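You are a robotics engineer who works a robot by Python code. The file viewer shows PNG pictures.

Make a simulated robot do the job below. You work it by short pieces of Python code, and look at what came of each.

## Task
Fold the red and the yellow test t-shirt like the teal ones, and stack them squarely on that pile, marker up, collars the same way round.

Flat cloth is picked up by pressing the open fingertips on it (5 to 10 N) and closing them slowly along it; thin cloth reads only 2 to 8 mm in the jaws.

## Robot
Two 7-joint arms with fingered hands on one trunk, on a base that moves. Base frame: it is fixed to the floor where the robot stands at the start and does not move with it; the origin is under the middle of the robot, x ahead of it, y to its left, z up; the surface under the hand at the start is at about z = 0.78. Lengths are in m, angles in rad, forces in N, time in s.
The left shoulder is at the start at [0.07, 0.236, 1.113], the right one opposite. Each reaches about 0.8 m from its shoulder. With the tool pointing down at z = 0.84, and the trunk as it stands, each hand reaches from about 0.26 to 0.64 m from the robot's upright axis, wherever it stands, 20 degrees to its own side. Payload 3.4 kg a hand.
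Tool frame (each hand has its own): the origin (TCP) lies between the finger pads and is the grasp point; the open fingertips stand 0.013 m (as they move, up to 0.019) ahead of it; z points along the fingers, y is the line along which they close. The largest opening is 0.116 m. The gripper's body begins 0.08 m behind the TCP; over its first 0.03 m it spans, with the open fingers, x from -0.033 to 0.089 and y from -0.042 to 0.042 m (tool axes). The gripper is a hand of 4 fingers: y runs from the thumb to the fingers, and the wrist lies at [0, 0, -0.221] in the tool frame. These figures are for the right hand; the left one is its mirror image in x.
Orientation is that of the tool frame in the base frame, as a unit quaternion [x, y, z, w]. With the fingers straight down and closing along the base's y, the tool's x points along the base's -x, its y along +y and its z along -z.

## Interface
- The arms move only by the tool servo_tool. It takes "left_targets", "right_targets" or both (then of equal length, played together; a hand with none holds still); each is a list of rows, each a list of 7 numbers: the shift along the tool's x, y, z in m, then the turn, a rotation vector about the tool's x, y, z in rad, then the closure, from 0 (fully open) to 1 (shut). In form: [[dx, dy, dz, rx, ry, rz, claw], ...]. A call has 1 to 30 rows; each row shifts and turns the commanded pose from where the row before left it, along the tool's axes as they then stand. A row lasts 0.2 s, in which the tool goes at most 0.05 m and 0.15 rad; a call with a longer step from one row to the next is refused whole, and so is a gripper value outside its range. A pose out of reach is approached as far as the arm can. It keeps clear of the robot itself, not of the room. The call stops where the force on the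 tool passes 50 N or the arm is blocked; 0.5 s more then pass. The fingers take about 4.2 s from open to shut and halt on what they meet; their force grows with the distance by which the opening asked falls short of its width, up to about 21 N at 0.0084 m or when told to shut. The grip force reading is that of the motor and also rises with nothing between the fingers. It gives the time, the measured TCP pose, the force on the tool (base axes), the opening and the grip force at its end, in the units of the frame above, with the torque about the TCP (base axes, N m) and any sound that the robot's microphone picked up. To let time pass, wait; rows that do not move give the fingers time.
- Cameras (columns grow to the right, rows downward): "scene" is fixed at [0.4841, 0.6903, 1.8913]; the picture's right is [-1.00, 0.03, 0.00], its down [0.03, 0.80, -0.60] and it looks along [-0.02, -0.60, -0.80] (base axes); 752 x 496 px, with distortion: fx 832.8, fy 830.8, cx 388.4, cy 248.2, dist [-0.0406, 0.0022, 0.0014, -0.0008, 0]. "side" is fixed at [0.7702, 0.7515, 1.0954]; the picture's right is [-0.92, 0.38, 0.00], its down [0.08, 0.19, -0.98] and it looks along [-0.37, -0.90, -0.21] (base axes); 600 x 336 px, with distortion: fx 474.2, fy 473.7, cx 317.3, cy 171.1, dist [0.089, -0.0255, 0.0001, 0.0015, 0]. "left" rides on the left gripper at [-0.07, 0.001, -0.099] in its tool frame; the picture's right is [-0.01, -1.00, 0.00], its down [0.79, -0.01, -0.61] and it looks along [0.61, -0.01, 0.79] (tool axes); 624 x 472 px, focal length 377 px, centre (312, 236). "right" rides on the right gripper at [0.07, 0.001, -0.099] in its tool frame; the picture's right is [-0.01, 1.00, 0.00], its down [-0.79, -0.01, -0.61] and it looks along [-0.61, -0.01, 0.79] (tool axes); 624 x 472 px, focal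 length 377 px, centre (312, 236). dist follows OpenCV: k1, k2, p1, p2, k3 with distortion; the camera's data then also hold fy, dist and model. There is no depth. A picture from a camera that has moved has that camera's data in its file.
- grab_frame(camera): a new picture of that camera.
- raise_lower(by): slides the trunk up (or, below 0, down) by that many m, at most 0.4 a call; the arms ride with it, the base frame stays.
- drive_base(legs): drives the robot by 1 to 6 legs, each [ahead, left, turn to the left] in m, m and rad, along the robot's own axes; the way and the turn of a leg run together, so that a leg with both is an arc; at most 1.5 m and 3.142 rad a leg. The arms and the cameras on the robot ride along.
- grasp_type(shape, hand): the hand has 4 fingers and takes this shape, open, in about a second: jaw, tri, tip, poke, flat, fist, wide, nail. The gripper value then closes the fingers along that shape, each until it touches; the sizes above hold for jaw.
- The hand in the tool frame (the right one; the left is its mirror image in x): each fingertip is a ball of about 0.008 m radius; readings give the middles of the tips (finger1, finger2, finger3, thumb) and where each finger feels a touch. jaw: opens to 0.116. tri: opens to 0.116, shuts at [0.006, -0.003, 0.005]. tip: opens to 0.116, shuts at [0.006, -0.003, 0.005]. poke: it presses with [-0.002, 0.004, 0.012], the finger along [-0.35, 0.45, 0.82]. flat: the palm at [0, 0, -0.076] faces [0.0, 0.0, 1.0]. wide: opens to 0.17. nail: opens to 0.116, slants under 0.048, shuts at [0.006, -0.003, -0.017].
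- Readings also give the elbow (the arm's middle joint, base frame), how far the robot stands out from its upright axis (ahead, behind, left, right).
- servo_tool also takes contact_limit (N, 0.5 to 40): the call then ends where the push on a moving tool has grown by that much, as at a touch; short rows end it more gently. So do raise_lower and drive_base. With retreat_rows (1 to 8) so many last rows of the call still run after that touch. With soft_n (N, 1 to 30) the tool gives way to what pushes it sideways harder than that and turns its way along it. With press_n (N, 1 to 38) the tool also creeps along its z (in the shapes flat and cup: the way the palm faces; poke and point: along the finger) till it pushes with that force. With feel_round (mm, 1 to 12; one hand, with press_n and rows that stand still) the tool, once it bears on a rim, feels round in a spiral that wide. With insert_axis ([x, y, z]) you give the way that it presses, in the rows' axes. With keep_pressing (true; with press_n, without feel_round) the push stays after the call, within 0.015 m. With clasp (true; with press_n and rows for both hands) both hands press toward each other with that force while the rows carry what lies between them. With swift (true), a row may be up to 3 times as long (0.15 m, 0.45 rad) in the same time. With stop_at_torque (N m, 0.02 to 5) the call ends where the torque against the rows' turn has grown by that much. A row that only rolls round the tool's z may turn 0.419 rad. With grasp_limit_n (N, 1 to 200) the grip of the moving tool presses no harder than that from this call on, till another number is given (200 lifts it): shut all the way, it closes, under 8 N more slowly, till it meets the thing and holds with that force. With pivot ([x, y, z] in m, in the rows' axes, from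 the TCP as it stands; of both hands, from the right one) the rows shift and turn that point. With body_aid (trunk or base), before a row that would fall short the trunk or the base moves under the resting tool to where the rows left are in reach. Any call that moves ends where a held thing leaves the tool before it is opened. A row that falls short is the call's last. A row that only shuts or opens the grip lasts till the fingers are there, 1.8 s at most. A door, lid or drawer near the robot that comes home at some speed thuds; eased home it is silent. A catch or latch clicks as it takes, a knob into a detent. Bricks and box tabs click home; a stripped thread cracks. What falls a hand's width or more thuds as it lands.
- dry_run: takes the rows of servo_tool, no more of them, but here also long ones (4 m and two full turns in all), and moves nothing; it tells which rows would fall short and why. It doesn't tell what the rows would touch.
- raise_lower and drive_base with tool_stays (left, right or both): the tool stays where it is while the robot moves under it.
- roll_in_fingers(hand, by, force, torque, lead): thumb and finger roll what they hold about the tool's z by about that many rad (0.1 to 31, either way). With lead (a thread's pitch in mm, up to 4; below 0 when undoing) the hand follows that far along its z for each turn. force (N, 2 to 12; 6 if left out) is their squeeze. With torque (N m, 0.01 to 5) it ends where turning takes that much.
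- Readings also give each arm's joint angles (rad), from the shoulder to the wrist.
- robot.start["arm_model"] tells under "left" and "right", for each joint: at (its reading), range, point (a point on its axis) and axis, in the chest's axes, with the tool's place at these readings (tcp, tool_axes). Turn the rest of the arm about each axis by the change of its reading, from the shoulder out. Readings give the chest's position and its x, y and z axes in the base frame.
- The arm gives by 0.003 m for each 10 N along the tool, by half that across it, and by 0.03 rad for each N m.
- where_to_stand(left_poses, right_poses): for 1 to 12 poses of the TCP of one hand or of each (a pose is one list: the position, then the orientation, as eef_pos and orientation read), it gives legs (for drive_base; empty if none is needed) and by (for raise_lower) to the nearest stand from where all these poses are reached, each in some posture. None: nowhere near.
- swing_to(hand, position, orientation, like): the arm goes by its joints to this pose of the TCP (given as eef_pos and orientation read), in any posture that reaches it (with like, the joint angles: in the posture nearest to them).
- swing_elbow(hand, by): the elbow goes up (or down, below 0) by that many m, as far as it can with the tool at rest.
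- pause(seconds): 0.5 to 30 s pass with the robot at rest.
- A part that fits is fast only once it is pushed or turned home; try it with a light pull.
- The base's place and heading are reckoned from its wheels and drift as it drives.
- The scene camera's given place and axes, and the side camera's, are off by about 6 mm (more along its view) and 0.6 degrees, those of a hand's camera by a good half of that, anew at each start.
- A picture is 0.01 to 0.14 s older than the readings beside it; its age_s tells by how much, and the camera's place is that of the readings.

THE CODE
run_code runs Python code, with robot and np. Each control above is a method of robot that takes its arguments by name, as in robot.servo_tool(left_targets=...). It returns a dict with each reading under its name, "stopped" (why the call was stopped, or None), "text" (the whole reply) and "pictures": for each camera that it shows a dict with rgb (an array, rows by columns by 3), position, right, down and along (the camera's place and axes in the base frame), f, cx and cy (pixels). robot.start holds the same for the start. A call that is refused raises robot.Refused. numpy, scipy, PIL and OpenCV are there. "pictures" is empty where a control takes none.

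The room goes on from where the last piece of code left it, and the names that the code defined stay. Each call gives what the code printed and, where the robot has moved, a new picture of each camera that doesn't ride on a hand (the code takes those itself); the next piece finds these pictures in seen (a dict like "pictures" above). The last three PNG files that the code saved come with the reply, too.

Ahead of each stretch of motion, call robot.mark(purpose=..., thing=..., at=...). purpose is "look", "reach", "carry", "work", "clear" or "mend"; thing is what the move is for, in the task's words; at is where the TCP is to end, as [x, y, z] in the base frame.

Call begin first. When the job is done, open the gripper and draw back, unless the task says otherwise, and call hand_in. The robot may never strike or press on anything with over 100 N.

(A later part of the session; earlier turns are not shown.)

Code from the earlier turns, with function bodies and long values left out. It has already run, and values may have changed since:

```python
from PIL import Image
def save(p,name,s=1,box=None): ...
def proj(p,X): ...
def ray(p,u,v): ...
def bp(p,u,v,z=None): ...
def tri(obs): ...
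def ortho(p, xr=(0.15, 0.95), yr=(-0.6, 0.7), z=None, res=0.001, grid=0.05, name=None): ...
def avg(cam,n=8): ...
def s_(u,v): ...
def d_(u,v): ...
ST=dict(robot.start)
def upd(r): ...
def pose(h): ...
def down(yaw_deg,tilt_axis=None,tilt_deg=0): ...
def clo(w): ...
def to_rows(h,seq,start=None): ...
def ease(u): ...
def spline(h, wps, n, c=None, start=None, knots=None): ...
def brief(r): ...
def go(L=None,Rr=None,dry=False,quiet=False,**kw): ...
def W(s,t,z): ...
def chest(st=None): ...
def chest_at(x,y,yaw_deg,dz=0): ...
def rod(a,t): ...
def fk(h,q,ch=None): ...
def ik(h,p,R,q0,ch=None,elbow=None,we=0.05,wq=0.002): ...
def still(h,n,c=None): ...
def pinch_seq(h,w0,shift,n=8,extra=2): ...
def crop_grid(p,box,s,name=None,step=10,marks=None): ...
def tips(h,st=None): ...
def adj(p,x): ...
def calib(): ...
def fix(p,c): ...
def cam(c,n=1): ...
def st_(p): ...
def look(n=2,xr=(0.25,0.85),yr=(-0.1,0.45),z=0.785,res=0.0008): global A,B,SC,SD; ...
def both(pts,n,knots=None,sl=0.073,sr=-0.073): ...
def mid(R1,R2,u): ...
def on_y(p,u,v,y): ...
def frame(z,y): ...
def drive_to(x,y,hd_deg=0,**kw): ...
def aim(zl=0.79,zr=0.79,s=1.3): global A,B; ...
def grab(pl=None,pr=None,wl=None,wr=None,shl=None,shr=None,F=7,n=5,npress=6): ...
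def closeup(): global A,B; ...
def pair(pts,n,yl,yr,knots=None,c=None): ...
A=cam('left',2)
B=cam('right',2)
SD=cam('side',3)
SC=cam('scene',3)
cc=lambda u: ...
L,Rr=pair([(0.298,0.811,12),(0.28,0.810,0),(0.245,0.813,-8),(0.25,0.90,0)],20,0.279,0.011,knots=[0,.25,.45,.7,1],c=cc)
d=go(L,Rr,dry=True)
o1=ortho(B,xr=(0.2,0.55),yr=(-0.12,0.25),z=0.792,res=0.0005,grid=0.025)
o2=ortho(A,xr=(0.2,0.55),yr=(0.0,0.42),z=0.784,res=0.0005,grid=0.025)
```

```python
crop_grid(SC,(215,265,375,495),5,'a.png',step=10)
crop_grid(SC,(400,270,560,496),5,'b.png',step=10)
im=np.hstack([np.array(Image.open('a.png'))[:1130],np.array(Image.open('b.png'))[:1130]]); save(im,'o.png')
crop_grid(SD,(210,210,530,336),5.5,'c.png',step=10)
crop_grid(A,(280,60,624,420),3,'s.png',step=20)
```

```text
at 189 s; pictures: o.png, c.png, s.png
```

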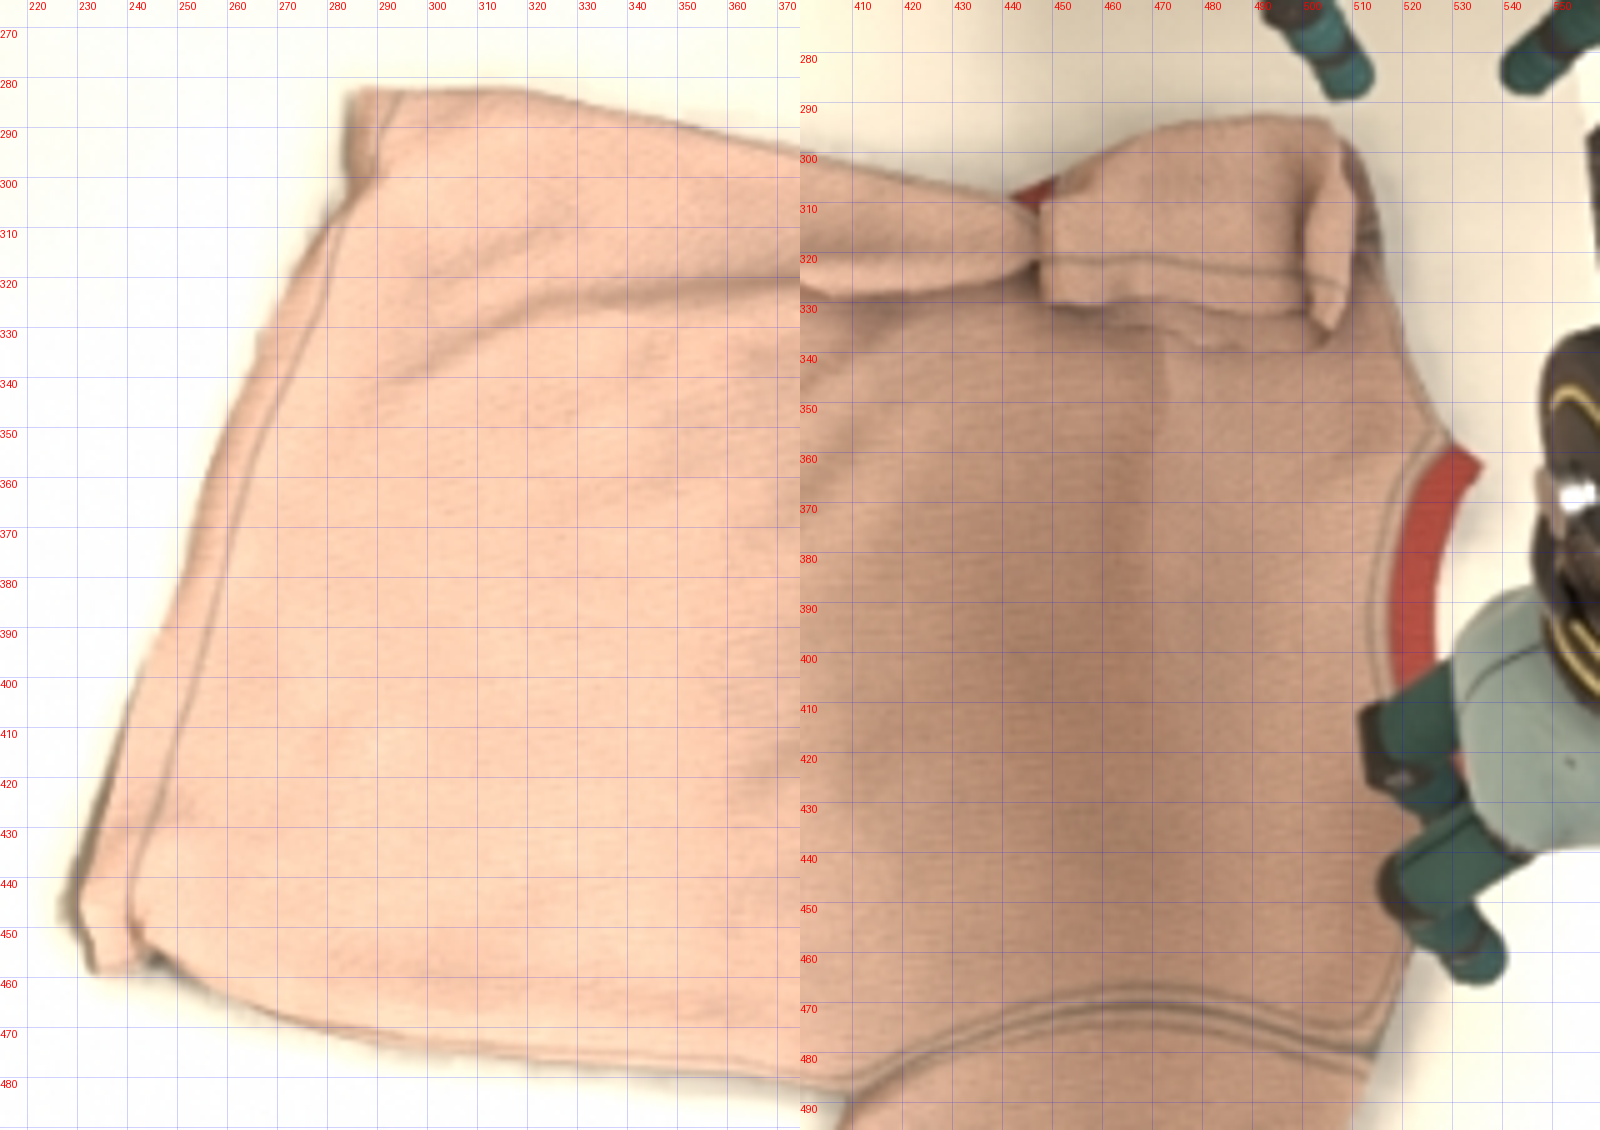

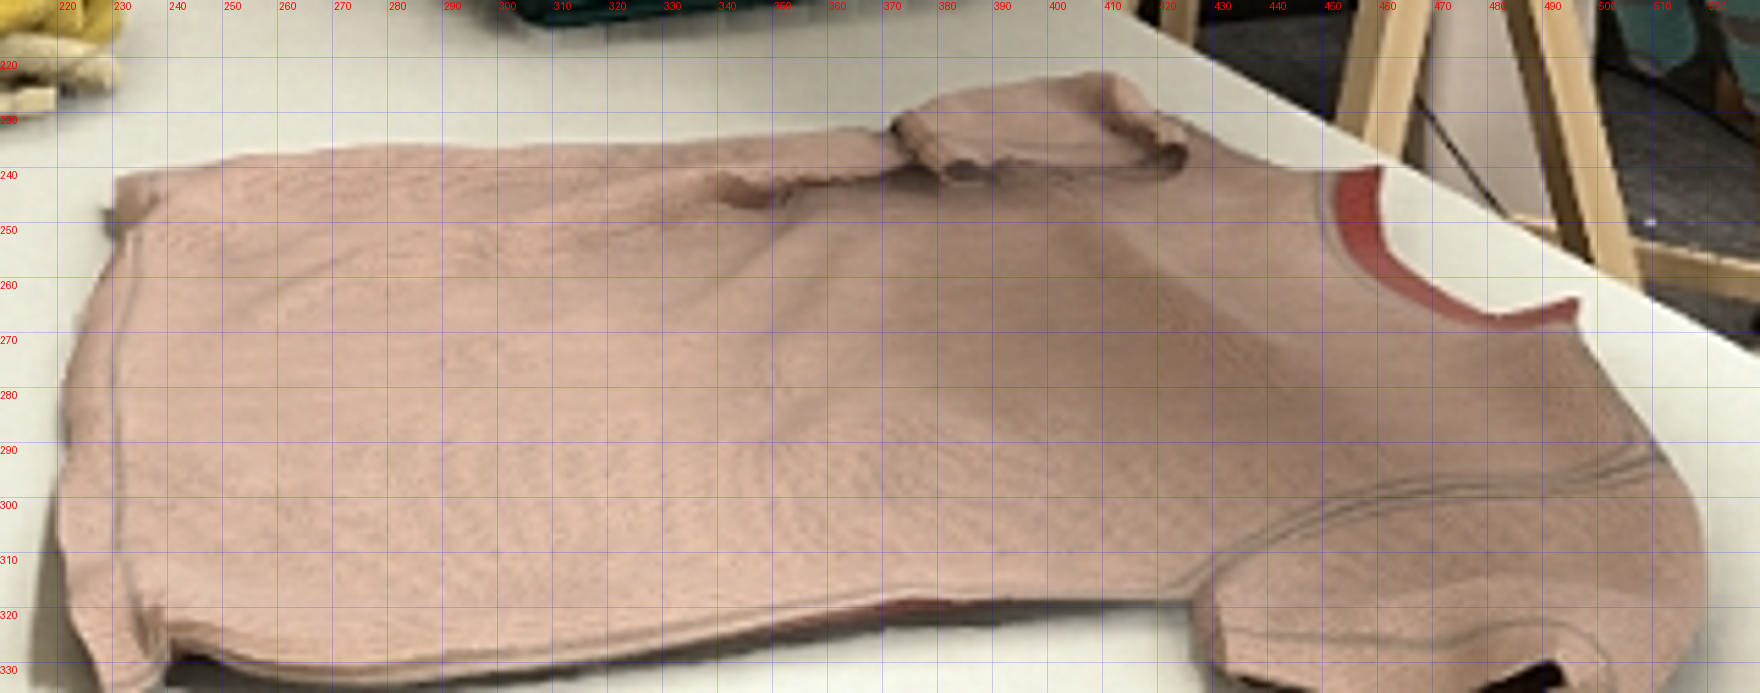

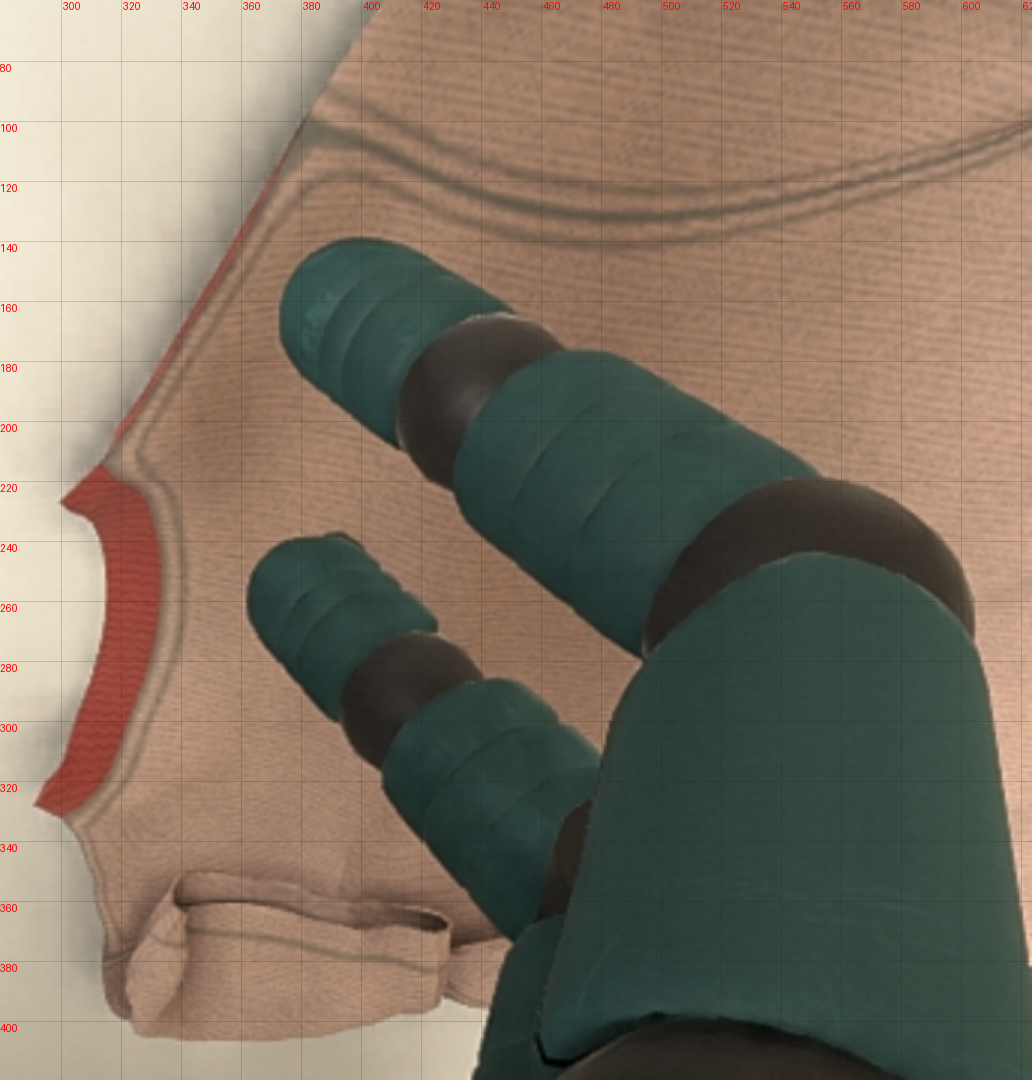

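```python
np.set_printoptions(precision=4,suppress=True)
LM={
'collarR':[(SC,535.5,362.7),(SD,460.5,240.5),(A,291.5,327.5),(B,335.5,257)],
'collarL':[(SD,496.3,264),(A,300,227)],
'shoulderL':[(SC,514,480.5),(SD,511,292),(A,381,101)],
'shoulderR':[(SC,514.5,318),(A,314.5,379.5),(B,305,128)],
'armpitL':[(SC,410,488),(SD,426.5,318.5)],
'hemL':[(SC,233,459),(SD,229,335)],
'hemR':[(SC,286.5,282.5),(SD,231,242)],
'cuffA':[(SC,449,330),(SD,380.5,241),(A,429.5,368),(B,135,176)],
'cuffB':[(SC,505.5,336),(SD,425,237),(A,339,354),(B,276,190)],
'cuffStitchA':[(SC,448,321),(A,427,383),(B,127,160)],
'armpitR':[(SC,447,311),(SD,372,232.5),(B,111,120)],
}
for k,v in LM.items():
    X,res=tri(v); print(k,X,[list(r) for r in res])
for u,v in [(231,440),(240,410),(252,372),(264,340),(278,310),(285,300),(280,472),(330,478),(380,482),(320,283),(370,295),(430,308)]:
    print(u,v,bp(SC,u,v,0.785))
```

```text
collarR [0.2373 0.1055 0.8018] [[np.float64(1.7), np.float64(1.1)], [np.float64(1.1), np.float64(-1.1)], [np.float64(2.5), np.float64(0.5)], [np.float64(-3.1), np.float64(-4.0)]]
collarL [0.2433 0.198  0.7928] [[np.float64(0.7), np.float64(0.6)], [np.float64(0.9), np.float64(1.7)]]
shoulderL [0.2903 0.2791 0.7905] [[np.float64(0.9), np.float64(0.9)], [np.float64(1.8), np.float64(1.3)], [np.float64(4.0), np.float64(6.9)]]
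shoulderR [0.2561 0.0201 0.7935] [[np.float64(2.1), np.float64(-0.2)], [np.float64(1.2), np.float64(-0.5)], [np.float64(-3.4), np.float64(-0.8)]]
armpitL [0.4327 0.2811 0.7822] [[np.float64(0.6), np.float64(0.5)], [np.float64(-0.8), np.float64(-0.3)]]
hemL [0.6768 0.2329 0.7869] [[np.float64(0.3), np.float64(0.1)], [np.float64(-0.4), np.float64(-0.0)]]
hemR [ 0.6128 -0.0575  0.7929] [[np.float64(0.2), np.float64(0.1)], [np.float64(-0.2), np.float64(-0.0)]]
cuffA [0.3608 0.0439 0.7961] [[np.float64(1.3), np.float64(2.2)], [np.float64(1.5), np.float64(-1.0)], [np.float64(0.9), np.float64(-0.2)], [np.float64(-8.0), np.float64(-6.2)]]
cuffB [0.2762 0.0566 0.7948] [[np.float64(1.0), np.float64(2.3)], [np.float64(1.2), np.float64(-0.0)], [np.float64(-0.2), np.float64(3.4)], [np.float64(-5.4), np.float64(-4.4)]]
cuffStitchA [0.359  0.0316 0.8039] [[np.float64(3.1), np.float64(1.6)], [np.float64(0.9), np.float64(0.1)], [np.float64(-9.0), np.float64(-3.6)]]
armpitR [0.3616 0.0103 0.7995] [[np.float64(1.2), np.float64(1.3)], [np.float64(0.7), np.float64(-0.1)], [np.float64(-7.2), np.float64(-3.8)]]
231 440 [0.6824 0.2036 0.785 ]
240 410 [0.6729 0.1576 0.785 ]
252 372 [0.6593 0.0964 0.785 ]
264 340 [0.6444 0.042  0.785 ]
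278 310 [ 0.6254 -0.0114  0.785 ]
285 300 [ 0.6152 -0.0297  0.785 ]
280 472 [0.6114 0.2528 0.785 ]
330 478 [0.5426 0.2636 0.785 ]
380 482 [0.4742 0.2715 0.785 ]
320 283 [ 0.5606 -0.0604  0.785 ]
370 295 [ 0.4812 -0.035   0.785 ]
430 308 [ 0.3878 -0.0076  0.785 ]
at 189 s; pictures: none, as the robot has not moved
```

```python
az=np.radians(-9.3)
et=-np.array([np.cos(az),np.sin(az),0]); es=np.array([-np.sin(az),np.cos(az),0])  # es: toward +y (left), et: hem->collar
O=np.array([0.273,0.150,0])-0.385*et
print(O,es,et)
for k,v in LM.items():
    X,res=tri(v); print(k,st_(X))
def segd(a,b,c,d,n=12):
    P=a+(b-a)*np.linspace(0,1,n)[:,None]; Q=c+(d-c)*np.linspace(0,1,n)[:,None]
    return np.linalg.norm(P[:,None]-Q[None],axis=2).min()
def chestd(pts,tcp,ch):
    c,C=ch; P=np.vstack([pts[3]+(pts[5]-pts[3])*np.linspace(0,1,8)[:,None],pts[6]+(tcp-pts[6])*np.linspace(0,1,6)[:,None]])
    L=(P-c)@C
    lo=np.array([-0.1,-0.13,-0.16]);hi=np.array([0.16,0.13,0.12])
    return np.linalg.norm(np.maximum(np.maximum(lo-L,L-hi),0),axis=1).min()
def evalp(stand,Lp,Rp,ql=None,qr=None,verbose=False):
    ch=chest_at(*stand); ql=np.array(ST['left_joint angles']) if ql is None else ql; qr=np.array(ST['right_joint angles']) if qr is None else qr
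    out=[]
    for (pl,Rl),(pr,Rr) in zip(Lp,Rp):
        ql,el,rl,PL=ik('left',pl,Rl,ql,ch); qr,er,rr,PR=ik('right',pr,Rr,qr,ch)
        dd=min(segd(a,b,c,d) for a,b in[(PL[3],PL[5]),(PL[5],pl)] for c,d in[(PR[3],PR[5]),(PR[5],pr)])
        out.append([el+0.2*rl,er+0.2*rr,chestd(PL,pl,ch),chestd(PR,pr,ch),dd,ql[3],qr[3]])
        if verbose: print(np.round(out[-1],3),ql.round(2),qr.round(2))
    o=np.array(out)
    return np.r_[o[:,:2].max(0),o[:,2:5].min(0),o[:,5].min(),o[:,5].max(),o[:,6].min(),o[:,6].max()]
YL=-189.3;YR=170.7
# right fold: left hand on cuff, right on hem
RF_L=[(np.array([0.318,0.028,0.80]),down(YL+10)),(W(-0.09,0.31,0.88),down(YL)),(W(0.012,0.285,0.815),down(YL-20))]
RF_R=[(W(-0.125,0.04,0.795),down(YR)),(W(-0.09,0.035,0.83),down(YR,et,12)),(W(-0.05,0.03,0.807),down(YR,et,25))]
print(down(YR,et,25).apply([0,0,1]))
LF_L=[(W(0.2,0.305,0.795),down(YL)),(W(0.09,0.305,0.88),down(YL,et,-12)),(W(0.0,0.305,0.815),down(YL,et,-25))]
LF_R=[(W(0.125,0.03,0.795),down(YR)),(W(0.09,0.03,0.83),down(YR,et,-12)),(W(0.05,0.03,0.807),down(YR,et,-25))]
for stand in [(0.02,-0.03,30,0.1),(0.05,0.0,30,0.12),(0.07,0.02,35,0.12),(0.08,0.0,35,0.17),(0.10,0.02,30,0.2),(0.12,0.03,30,0.27),(0.07,0.05,25,0.12),(0.07,-0.03,45,0.12)]:
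    print(stand,evalp(stand,RF_L,RF_R).round(3),evalp(stand,LF_L,LF_R).round(3))
```

```text
[0.6529 0.0878 0.    ] [0.1616 0.9869 0.    ] [-0.9869  0.1616 -0.    ]
collarR [-0.0497  0.4131  0.8018]
collarL [0.0425 0.422  0.7928]
shoulderL [0.1302 0.3888 0.7905]
shoulderR [-0.131   0.3807  0.7935]
armpitL [0.1552 0.2486 0.7822]
hemL [ 0.1471 -0.0001  0.7869]
hemR [-0.1498  0.0162  0.7929]
cuffA [-0.0905  0.2812  0.7961]
cuffB [-0.0917  0.3667  0.7948]
cuffStitchA [-0.1029  0.281   0.8039]
armpitR [-0.1235  0.275   0.7995]
[-0.0683 -0.4171 -0.9063]
(0.02, -0.03, 30, 0.1) [0.    0.003 0.089 0.18  0.172 1.544 1.718 0.223 1.434] [0.    0.059 0.121 0.168 0.158 1.376 1.742 0.055 0.202]
(0.05, 0.0, 30, 0.12) [0.    0.    0.076 0.23  0.22  1.593 1.752 0.821 1.581] [0.    0.026 0.104 0.165 0.246 1.518 1.832 0.206 1.267]
(0.07, 0.02, 35, 0.12) [0.    0.    0.055 0.274 0.241 1.552 1.715 1.205 1.774] [0.    0.    0.089 0.22  0.26  1.504 1.817 0.729 1.521]
(0.08, 0.0, 35, 0.17) [0.    0.    0.07  0.246 0.238 1.5   1.709 0.985 1.642] [0.    0.007 0.094 0.164 0.261 1.403 1.779 0.225 1.359]
(0.1, 0.02, 30, 0.2) [0.    0.    0.074 0.221 0.235 1.476 1.728 0.889 1.569] [0.    0.015 0.099 0.145 0.26  1.434 1.85  0.211 1.282]
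(0.12, 0.03, 30, 0.27) [0.    0.    0.108 0.174 0.224 1.213 1.561 0.547 1.369] [0.    0.038 0.105 0.127 0.26  1.168 1.703 0.204 1.06 ]
(0.07, 0.05, 25, 0.12) [0.    0.    0.061 0.242 0.228 1.588 1.768 1.035 1.653] [0.    0.002 0.092 0.166 0.245 1.559 1.947 0.309 1.384]
(0.07, -0.03, 45, 0.12) [0.    0.    0.064 0.294 0.248 1.458 1.683 1.265 1.844] [0.    0.    0.093 0.244 0.269 1.216 1.666 0.805 1.585]
at 189 s; pictures: none, as the robot has not moved
```

```python
for stand in [(0.075,-0.01,42,0.15),(0.07,0.0,42,0.15),(0.06,0.0,45,0.15),(0.06,0.01,40,0.14),(0.05,0.02,42,0.14),(0.07,0.0,45,0.17)]:
    print(stand,evalp(stand,RF_L,RF_R).round(3),evalp(stand,LF_L,LF_R).round(3))
print(evalp((0.06,0.0,45,0.15),RF_L,RF_R,verbose=True));print(evalp((0.06,0.0,45,0.15),LF_L,LF_R,verbose=True))
```

```text
(0.075, -0.01, 42, 0.15) [0.    0.    0.061 0.281 0.245 1.446 1.657 1.193 1.768] [0.    0.    0.088 0.227 0.267 1.265 1.684 0.711 1.513]
(0.07, 0.0, 42, 0.15) [0.    0.    0.059 0.285 0.244 1.411 1.614 1.206 1.762] [0.    0.    0.085 0.233 0.266 1.252 1.656 0.749 1.514]
(0.06, 0.0, 45, 0.15) [0.    0.    0.057 0.297 0.244 1.298 1.526 1.227 1.76 ] [0.    0.    0.076 0.248 0.265 1.108 1.552 0.801 1.522]
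(0.06, 0.01, 40, 0.14) [0.    0.    0.059 0.283 0.241 1.413 1.593 1.178 1.738] [0.    0.    0.084 0.229 0.261 1.292 1.657 0.701 1.489]
(0.05, 0.02, 42, 0.14) [0.    0.    0.055 0.295 0.239 1.307 1.495 1.21  1.734] [0.    0.    0.073 0.246 0.259 1.193 1.564 0.783 1.5  ]
(0.07, 0.0, 45, 0.17) [0.    0.    0.06  0.291 0.245 1.291 1.531 1.202 1.736] [0.    0.    0.075 0.241 0.267 1.097 1.559 0.768 1.498]
[0.    0.    0.078 0.329 0.279 1.344 1.76 ] [ 0.36 -0.27 -1.46  1.34  0.33 -1.65 -0.86] [ 1.34  1.31 -2.13  1.76 -1.83  0.83 -0.06]
[0.    0.    0.057 0.324 0.266 1.526 1.654] [ 0.48 -0.27 -1.38  1.53  0.45 -1.86 -1.02] [ 1.43  1.12 -2.1   1.65 -1.71  1.14 -0.02]
[0.    0.    0.093 0.297 0.244 1.298 1.227] [ 0.62 -0.15 -1.33  1.3   0.57 -1.6  -1.56] [ 1.32  0.74 -2.06  1.23 -1.57  1.33 -0.09]
[0.0001 0.0001 0.0574 0.2967 0.2436 1.2976 1.5261 1.2271 1.7597]
[0.    0.    0.155 0.248 0.284 1.108 0.801] [ 0.81  0.09 -1.25  1.11  0.8  -1.42 -1.57] [ 1.15  0.47 -1.69  0.8  -1.64  1.1  -0.25]
[0.    0.    0.126 0.306 0.271 1.552 1.349] [ 0.81  0.01 -1.37  1.55  0.61 -1.79 -1.13] [ 1.16  0.86 -1.66  1.35 -1.73  0.92 -0.1 ]
[0.    0.    0.076 0.321 0.265 1.269 1.522] [ 0.67 -0.28 -1.67  1.27  0.36 -1.76 -0.91] [ 1.02  1.08 -1.67  1.52 -1.76  0.55 -0.14]
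[0.0001 0.0003 0.0756 0.2484 0.2651 1.1082 1.5519 0.8005 1.5219]
at 189 s; pictures: none, as the robot has not moved
```

```python
print(evalp((0.085,-0.01,38,0.16),RF_L,RF_R).round(3),evalp((0.085,-0.01,38,0.16),LF_L,LF_R).round(3))
robot.mark(purpose="reach",thing="red t-shirt, right sleeve and hem corner",at=[0.318,0.028,0.81])
r=upd(robot.raise_lower(by=-0.11,tool_stays='both')); brief(r)
r=drive_to(0.085,-0.01,38)
```

```text
[0.    0.    0.064 0.26  0.244 1.538 1.732 1.1   1.721] [0.    0.001 0.093 0.193 0.266 1.381 1.778 0.49  1.449]
t 191.4 stopped: None base [-0.0186, 0.1215, -0.009] chest z 1.273
  left [0.2502, 0.2781, 0.8999] F [-0.6, -0.4, 0.9] w 0.0351 g 0.0 q [0.698, 0.997, -1.351, 2.409, 0.876, -1.555, -1.768] elb [0.168, 0.571, 1.146]
  right [0.2508, 0.0116, 0.9002] F [0.1, -0.1, 0.0] w 0.0343 g 0.0 q [1.424, 0.7, -2.03, 2.323, -2.049, 1.262, 1.717] elb [0.265, -0.274, 1.228]
t 193.8 stopped: None base [0.0844, -0.0145, 0.653] chest z 1.2732
  left [0.2003, 0.2784, 0.8992] F [-0.3, -0.1, -0.5] w 0.0351 g 0.1 q [0.698, 0.997, -1.353, 2.407, 0.874, -1.553, -1.768] elb [-0.044, 0.458, 1.145]
  right [0.3648, 0.0686, 0.9] F [-0.1, -0.3, 0.2] w 0.0343 g 0.0 q [1.424, 0.7, -2.032, 2.321, -2.049, 1.262, 1.717] elb [0.552, -0.148, 1.227]
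at 194 s; pictures: scene, side
```

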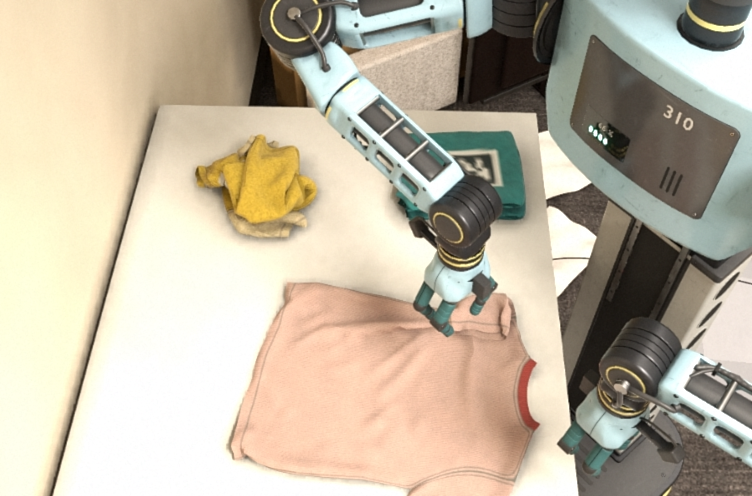

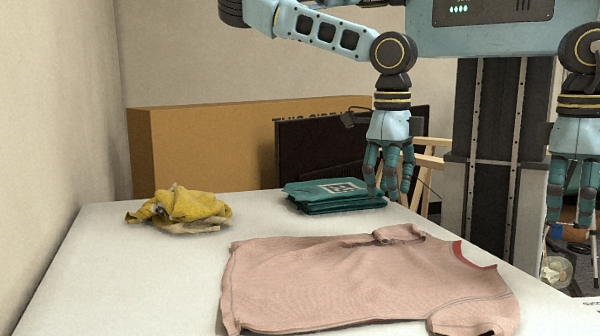

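```python
pl=np.array([0.316,0.024,0.84]); pr=W(-0.133,0.047,0.835)
L=spline('left',[(np.array([0.29,0.13,0.89]),down(-198)),(pl,down(-180))],12,c=clo(0.03))
Rr=spline('right',[(pr,down(YR))],12,c=clo(0.027))
r=go(L,Rr,dry=True)
```

```text
left_targets n 12 max step 0.037 0.125
right_targets n 12 max step 0.033 0.098
every row is in reach
left fingertips at the last pose, as now bent (base frame): [[0.298, -0.002, 0.835], [0.336, -0.002, 0.835], [0.336, 0.05, 0.835], [0.298, 0.05, 0.835]]
right fingertips at the last pose, as now bent (base frame): [[0.6, -0.065, 0.83], [0.563, -0.059, 0.83], [0.571, -0.008, 0.83], [0.608, -0.014, 0.83]]
at 194 s; pictures: scene, side
```

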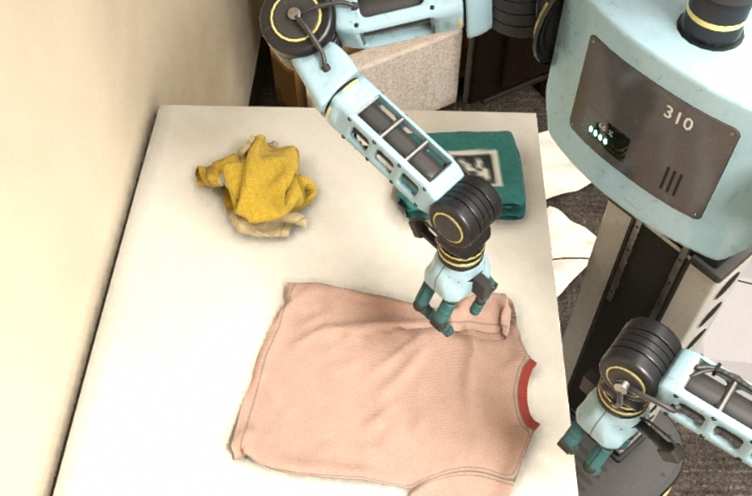

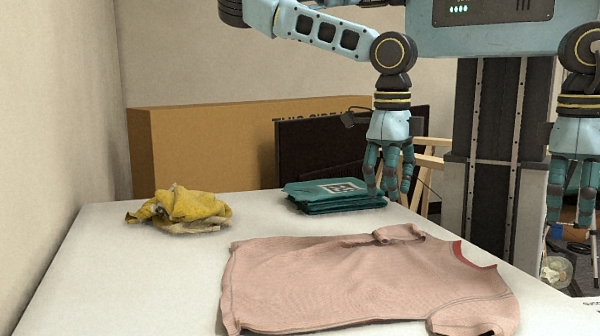

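```python
pl=np.array([0.316,0.020,0.84]); pr=W(-0.130,0.047,0.835)
L=spline('left',[(np.array([0.29,0.13,0.89]),down(-198)),(pl,down(-180))],11,c=clo(0.028))
Rr=spline('right',[(pr,down(YR))],11,c=clo(0.027))
r=go(L,Rr)
aim(0.797,0.788)
```

```text
t 197.3 stopped: None base [0.0845, -0.0146, 0.653] chest z 1.2727
  left [0.3164, 0.0196, 0.8403] F [0.8, -0.7, 0.1] w 0.0269 g 0.1 q [0.48, -0.07, -1.508, 1.67, 0.478, -1.749, -0.63] elb [0.124, 0.256, 1.033]
  right [0.5862, -0.0336, 0.8346] F [0.0, 0.0, 0.4] w 0.0265 g 0.0 q [1.477, 1.15, -2.169, 1.861, -1.848, 0.932, 0.059] elb [0.531, -0.269, 1.244]
  | left joints allow a turn about the tool's z of: [2.793, -0.873]
  | right joints allow a turn about the tool's z of: [2.967, -2.967]
at 197 s; pictures: scene, side, h.png
```

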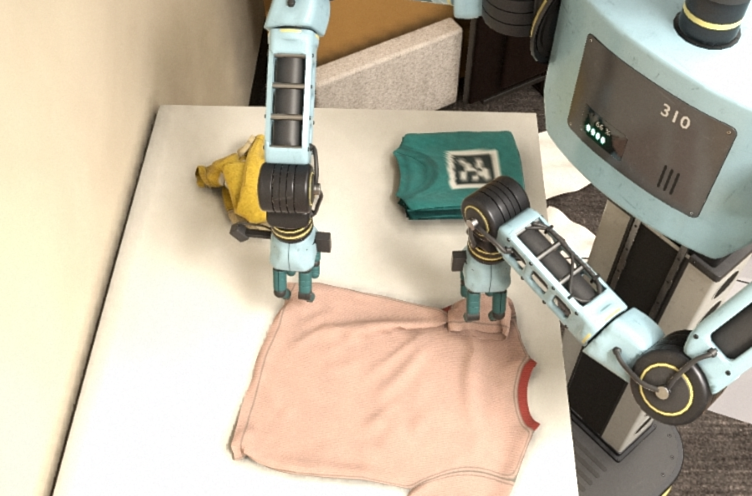

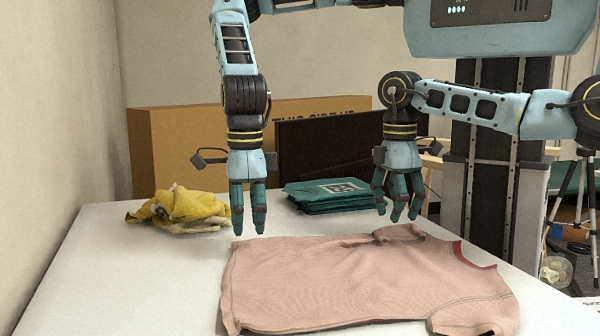

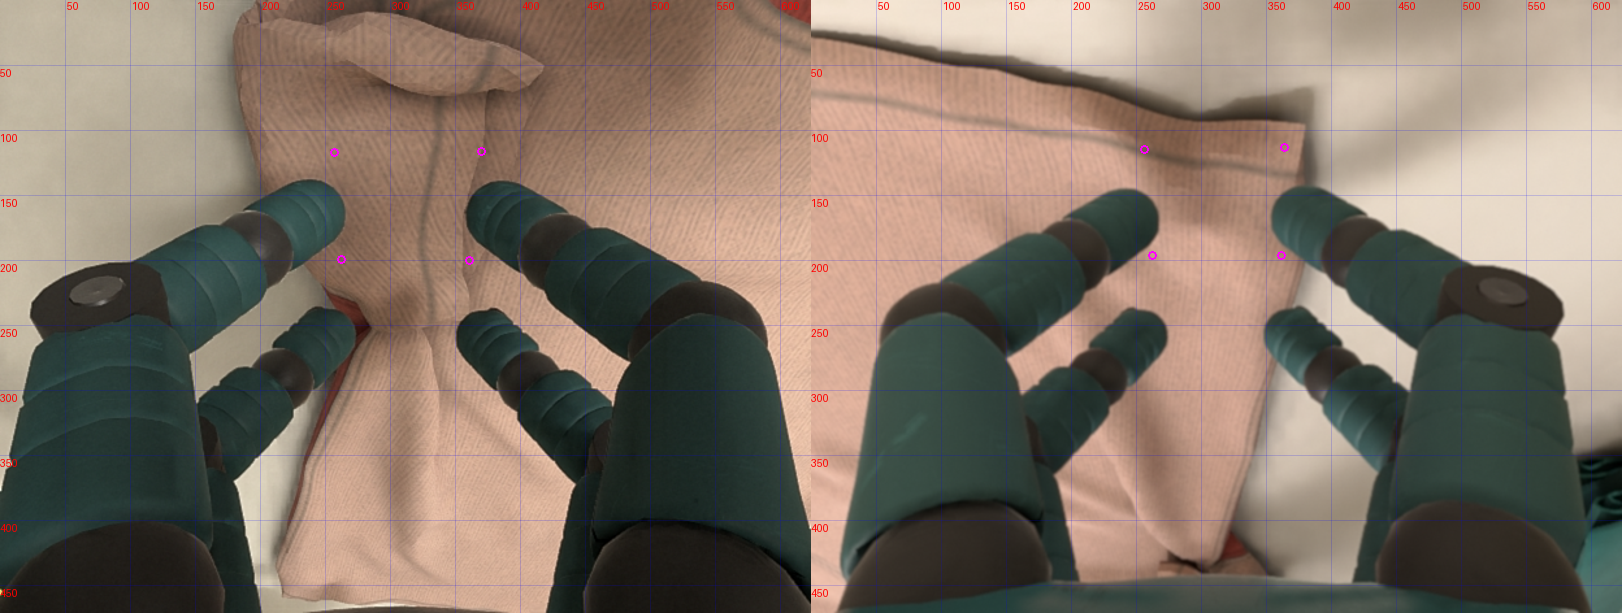

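```python
r=grab(pl=(np.array([0.315,0.017,0.808]),down(-180)),pr=(W(-0.130,0.048,0.802),down(YR)),wl=0.028,wr=0.027,shl=[0,0.013,0],shr=es*0.013,F=6,n=4,npress=6)
closeup()
```

```text
pressed [0.3153, 0.017, 0.7975] [0.1, -0.9, 3.0] [0.5841, -0.0323, 0.7958] [-0.5, -0.1, 4.7]
t 202.7 stopped: None base [0.0844, -0.0146, 0.653] chest z 1.2728
  left [0.3146, 0.0284, 0.7948] F [0.4, -2.9, 7.4] w 0.0137 g 20.8 q [0.457, -0.033, -1.532, 1.569, 0.461, -1.609, -0.674] elb [0.114, 0.261, 1.029]
  right [0.5861, -0.0203, 0.7939] F [-0.7, -1.7, 6.7] w 0.0121 g 20.7 q [1.365, 1.021, -2.159, 1.721, -1.859, 0.84, 0.087] elb [0.539, -0.239, 1.224]
  | left joints allow a turn about the tool's z of: [2.793, -1.571]
  | right joints allow a turn about the tool's z of: [2.967, -3.142]
[[-0.0181, 0.0071, 0.0011], [0.0179, 0.0089, 0.0024], [0.0195, -0.0089, 0.0031], [-0.0191, -0.0096, 0.002]] [[0.019, 0.0073, 0.001], [-0.0188, 0.008, 0.0021], [-0.0192, -0.0081, 0.0031], [0.0193, -0.0097, 0.0021]]
at 203 s; pictures: scene, side, h.png
```

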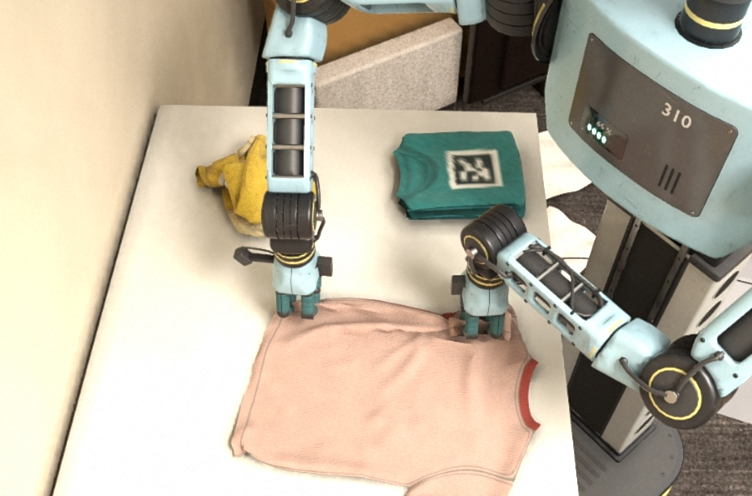

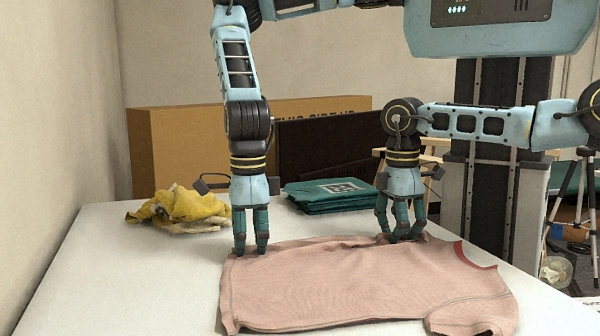

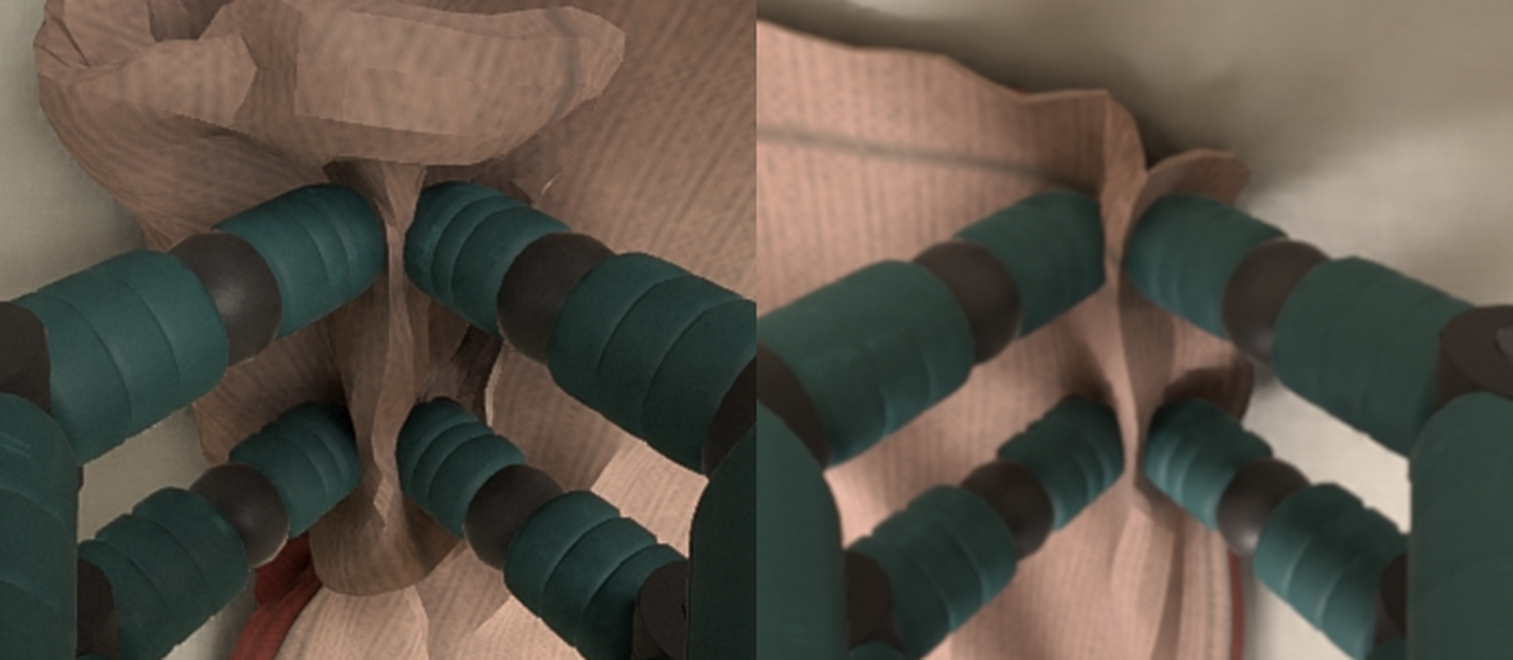

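```python
robot.mark(purpose="work",thing="red t-shirt, fold right side in",at=list(W(0.0,0.295,0.815)))
L=spline('left',[(W(-0.118,0.315,0.845),down(-184)),(W(-0.095,0.302,0.882),down(-192))],8)
Rr=spline('right',[(W(-0.113,0.045,0.812),down(YR,et,3)),(W(-0.094,0.040,0.828),down(YR,et,10))],8)
r=go(L,Rr)
look(2,xr=(0.2,0.75),yr=(-0.15,0.4))
save(np.hstack([np.array(Image.fromarray(SC['rgb'][230:496,200:580]).resize((950,665))),np.array(Image.fromarray(SD['rgb'][130:336,200:540]).resize((1098,665)))]),'o.png')
```

```text
t 204.9 stopped: None base [0.0844, -0.0146, 0.653] chest z 1.2727
  left [0.3401, 0.0446, 0.8796] F [0.1, -1.1, -0.2] w 0.0129 g 20.7 q [0.597, -0.063, -1.442, 1.719, 0.607, -1.819, -0.841] elb [0.146, 0.276, 1.051]
  right [0.5985, 0.0025, 0.8259] F [-1.0, -0.8, -0.1] w 0.0113 g 20.7 q [1.429, 0.871, -2.114, 1.614, -1.705, 1.103, 0.056] elb [0.55, -0.196, 1.231]
  | left joints allow a turn about the tool's z of: [2.443, -0.873]
  | right joints allow a turn about the tool's z of: [2.967, -2.967]
at 205 s; pictures: scene, side, h.png
```

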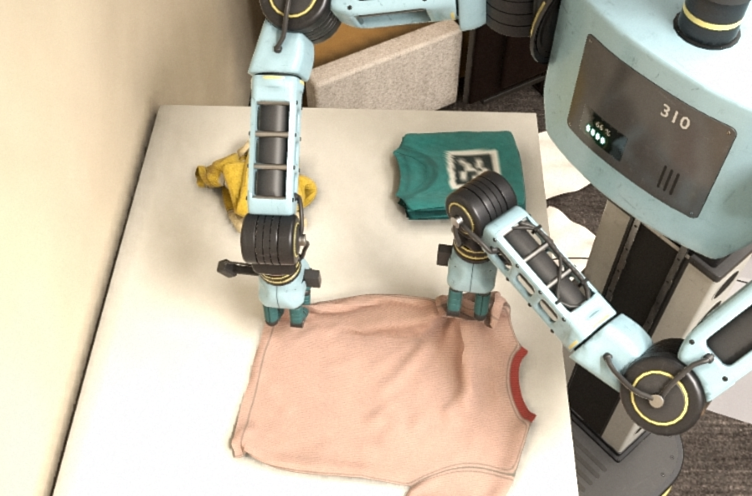

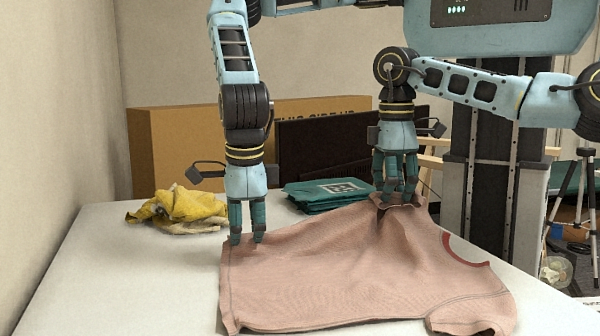

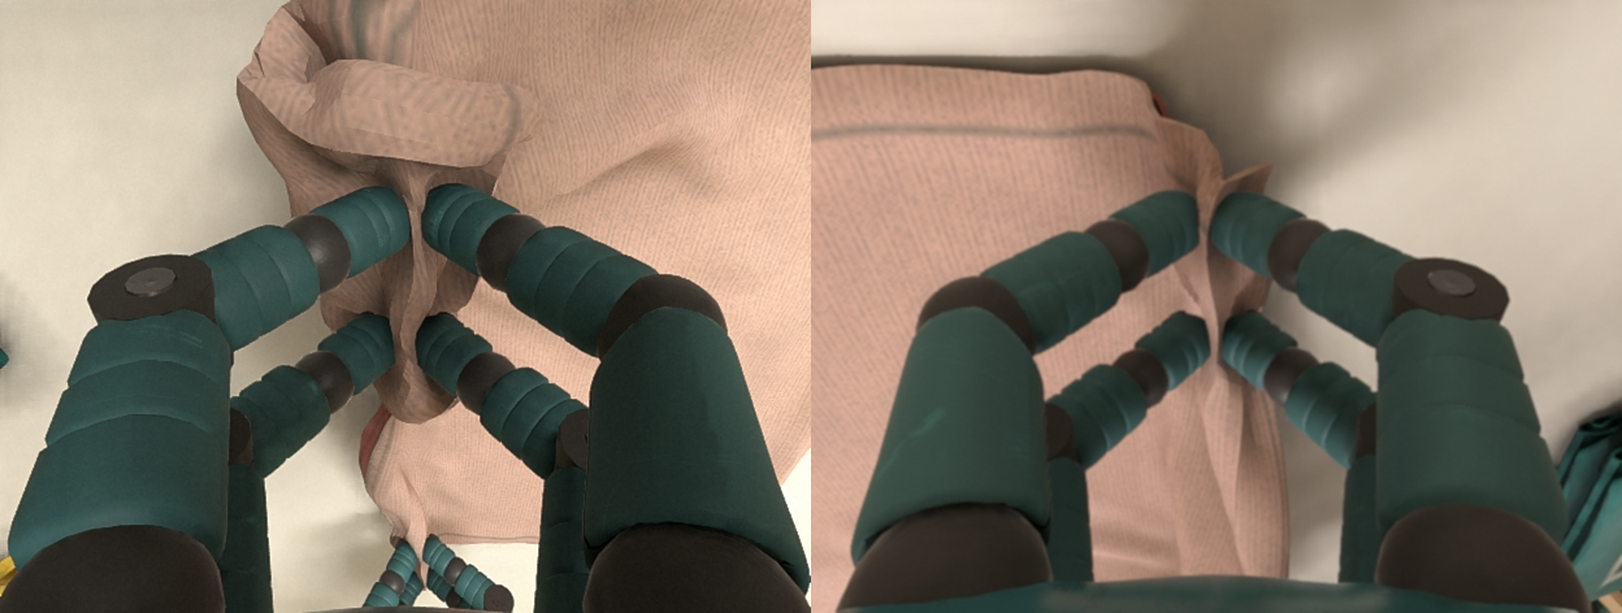

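```python
SD=cam('side',6);SC=cam('scene',6)
crop_grid(SD,(300,170,520,310),7,'c.png',step=20)
crop_grid(SC,(400,260,560,440),5.5,'s.png',step=20)
save(A,'h.png',2.4,box=(150,0,560,440))
```

```text
at 208 s; pictures: c.png, s.png, h.png
```

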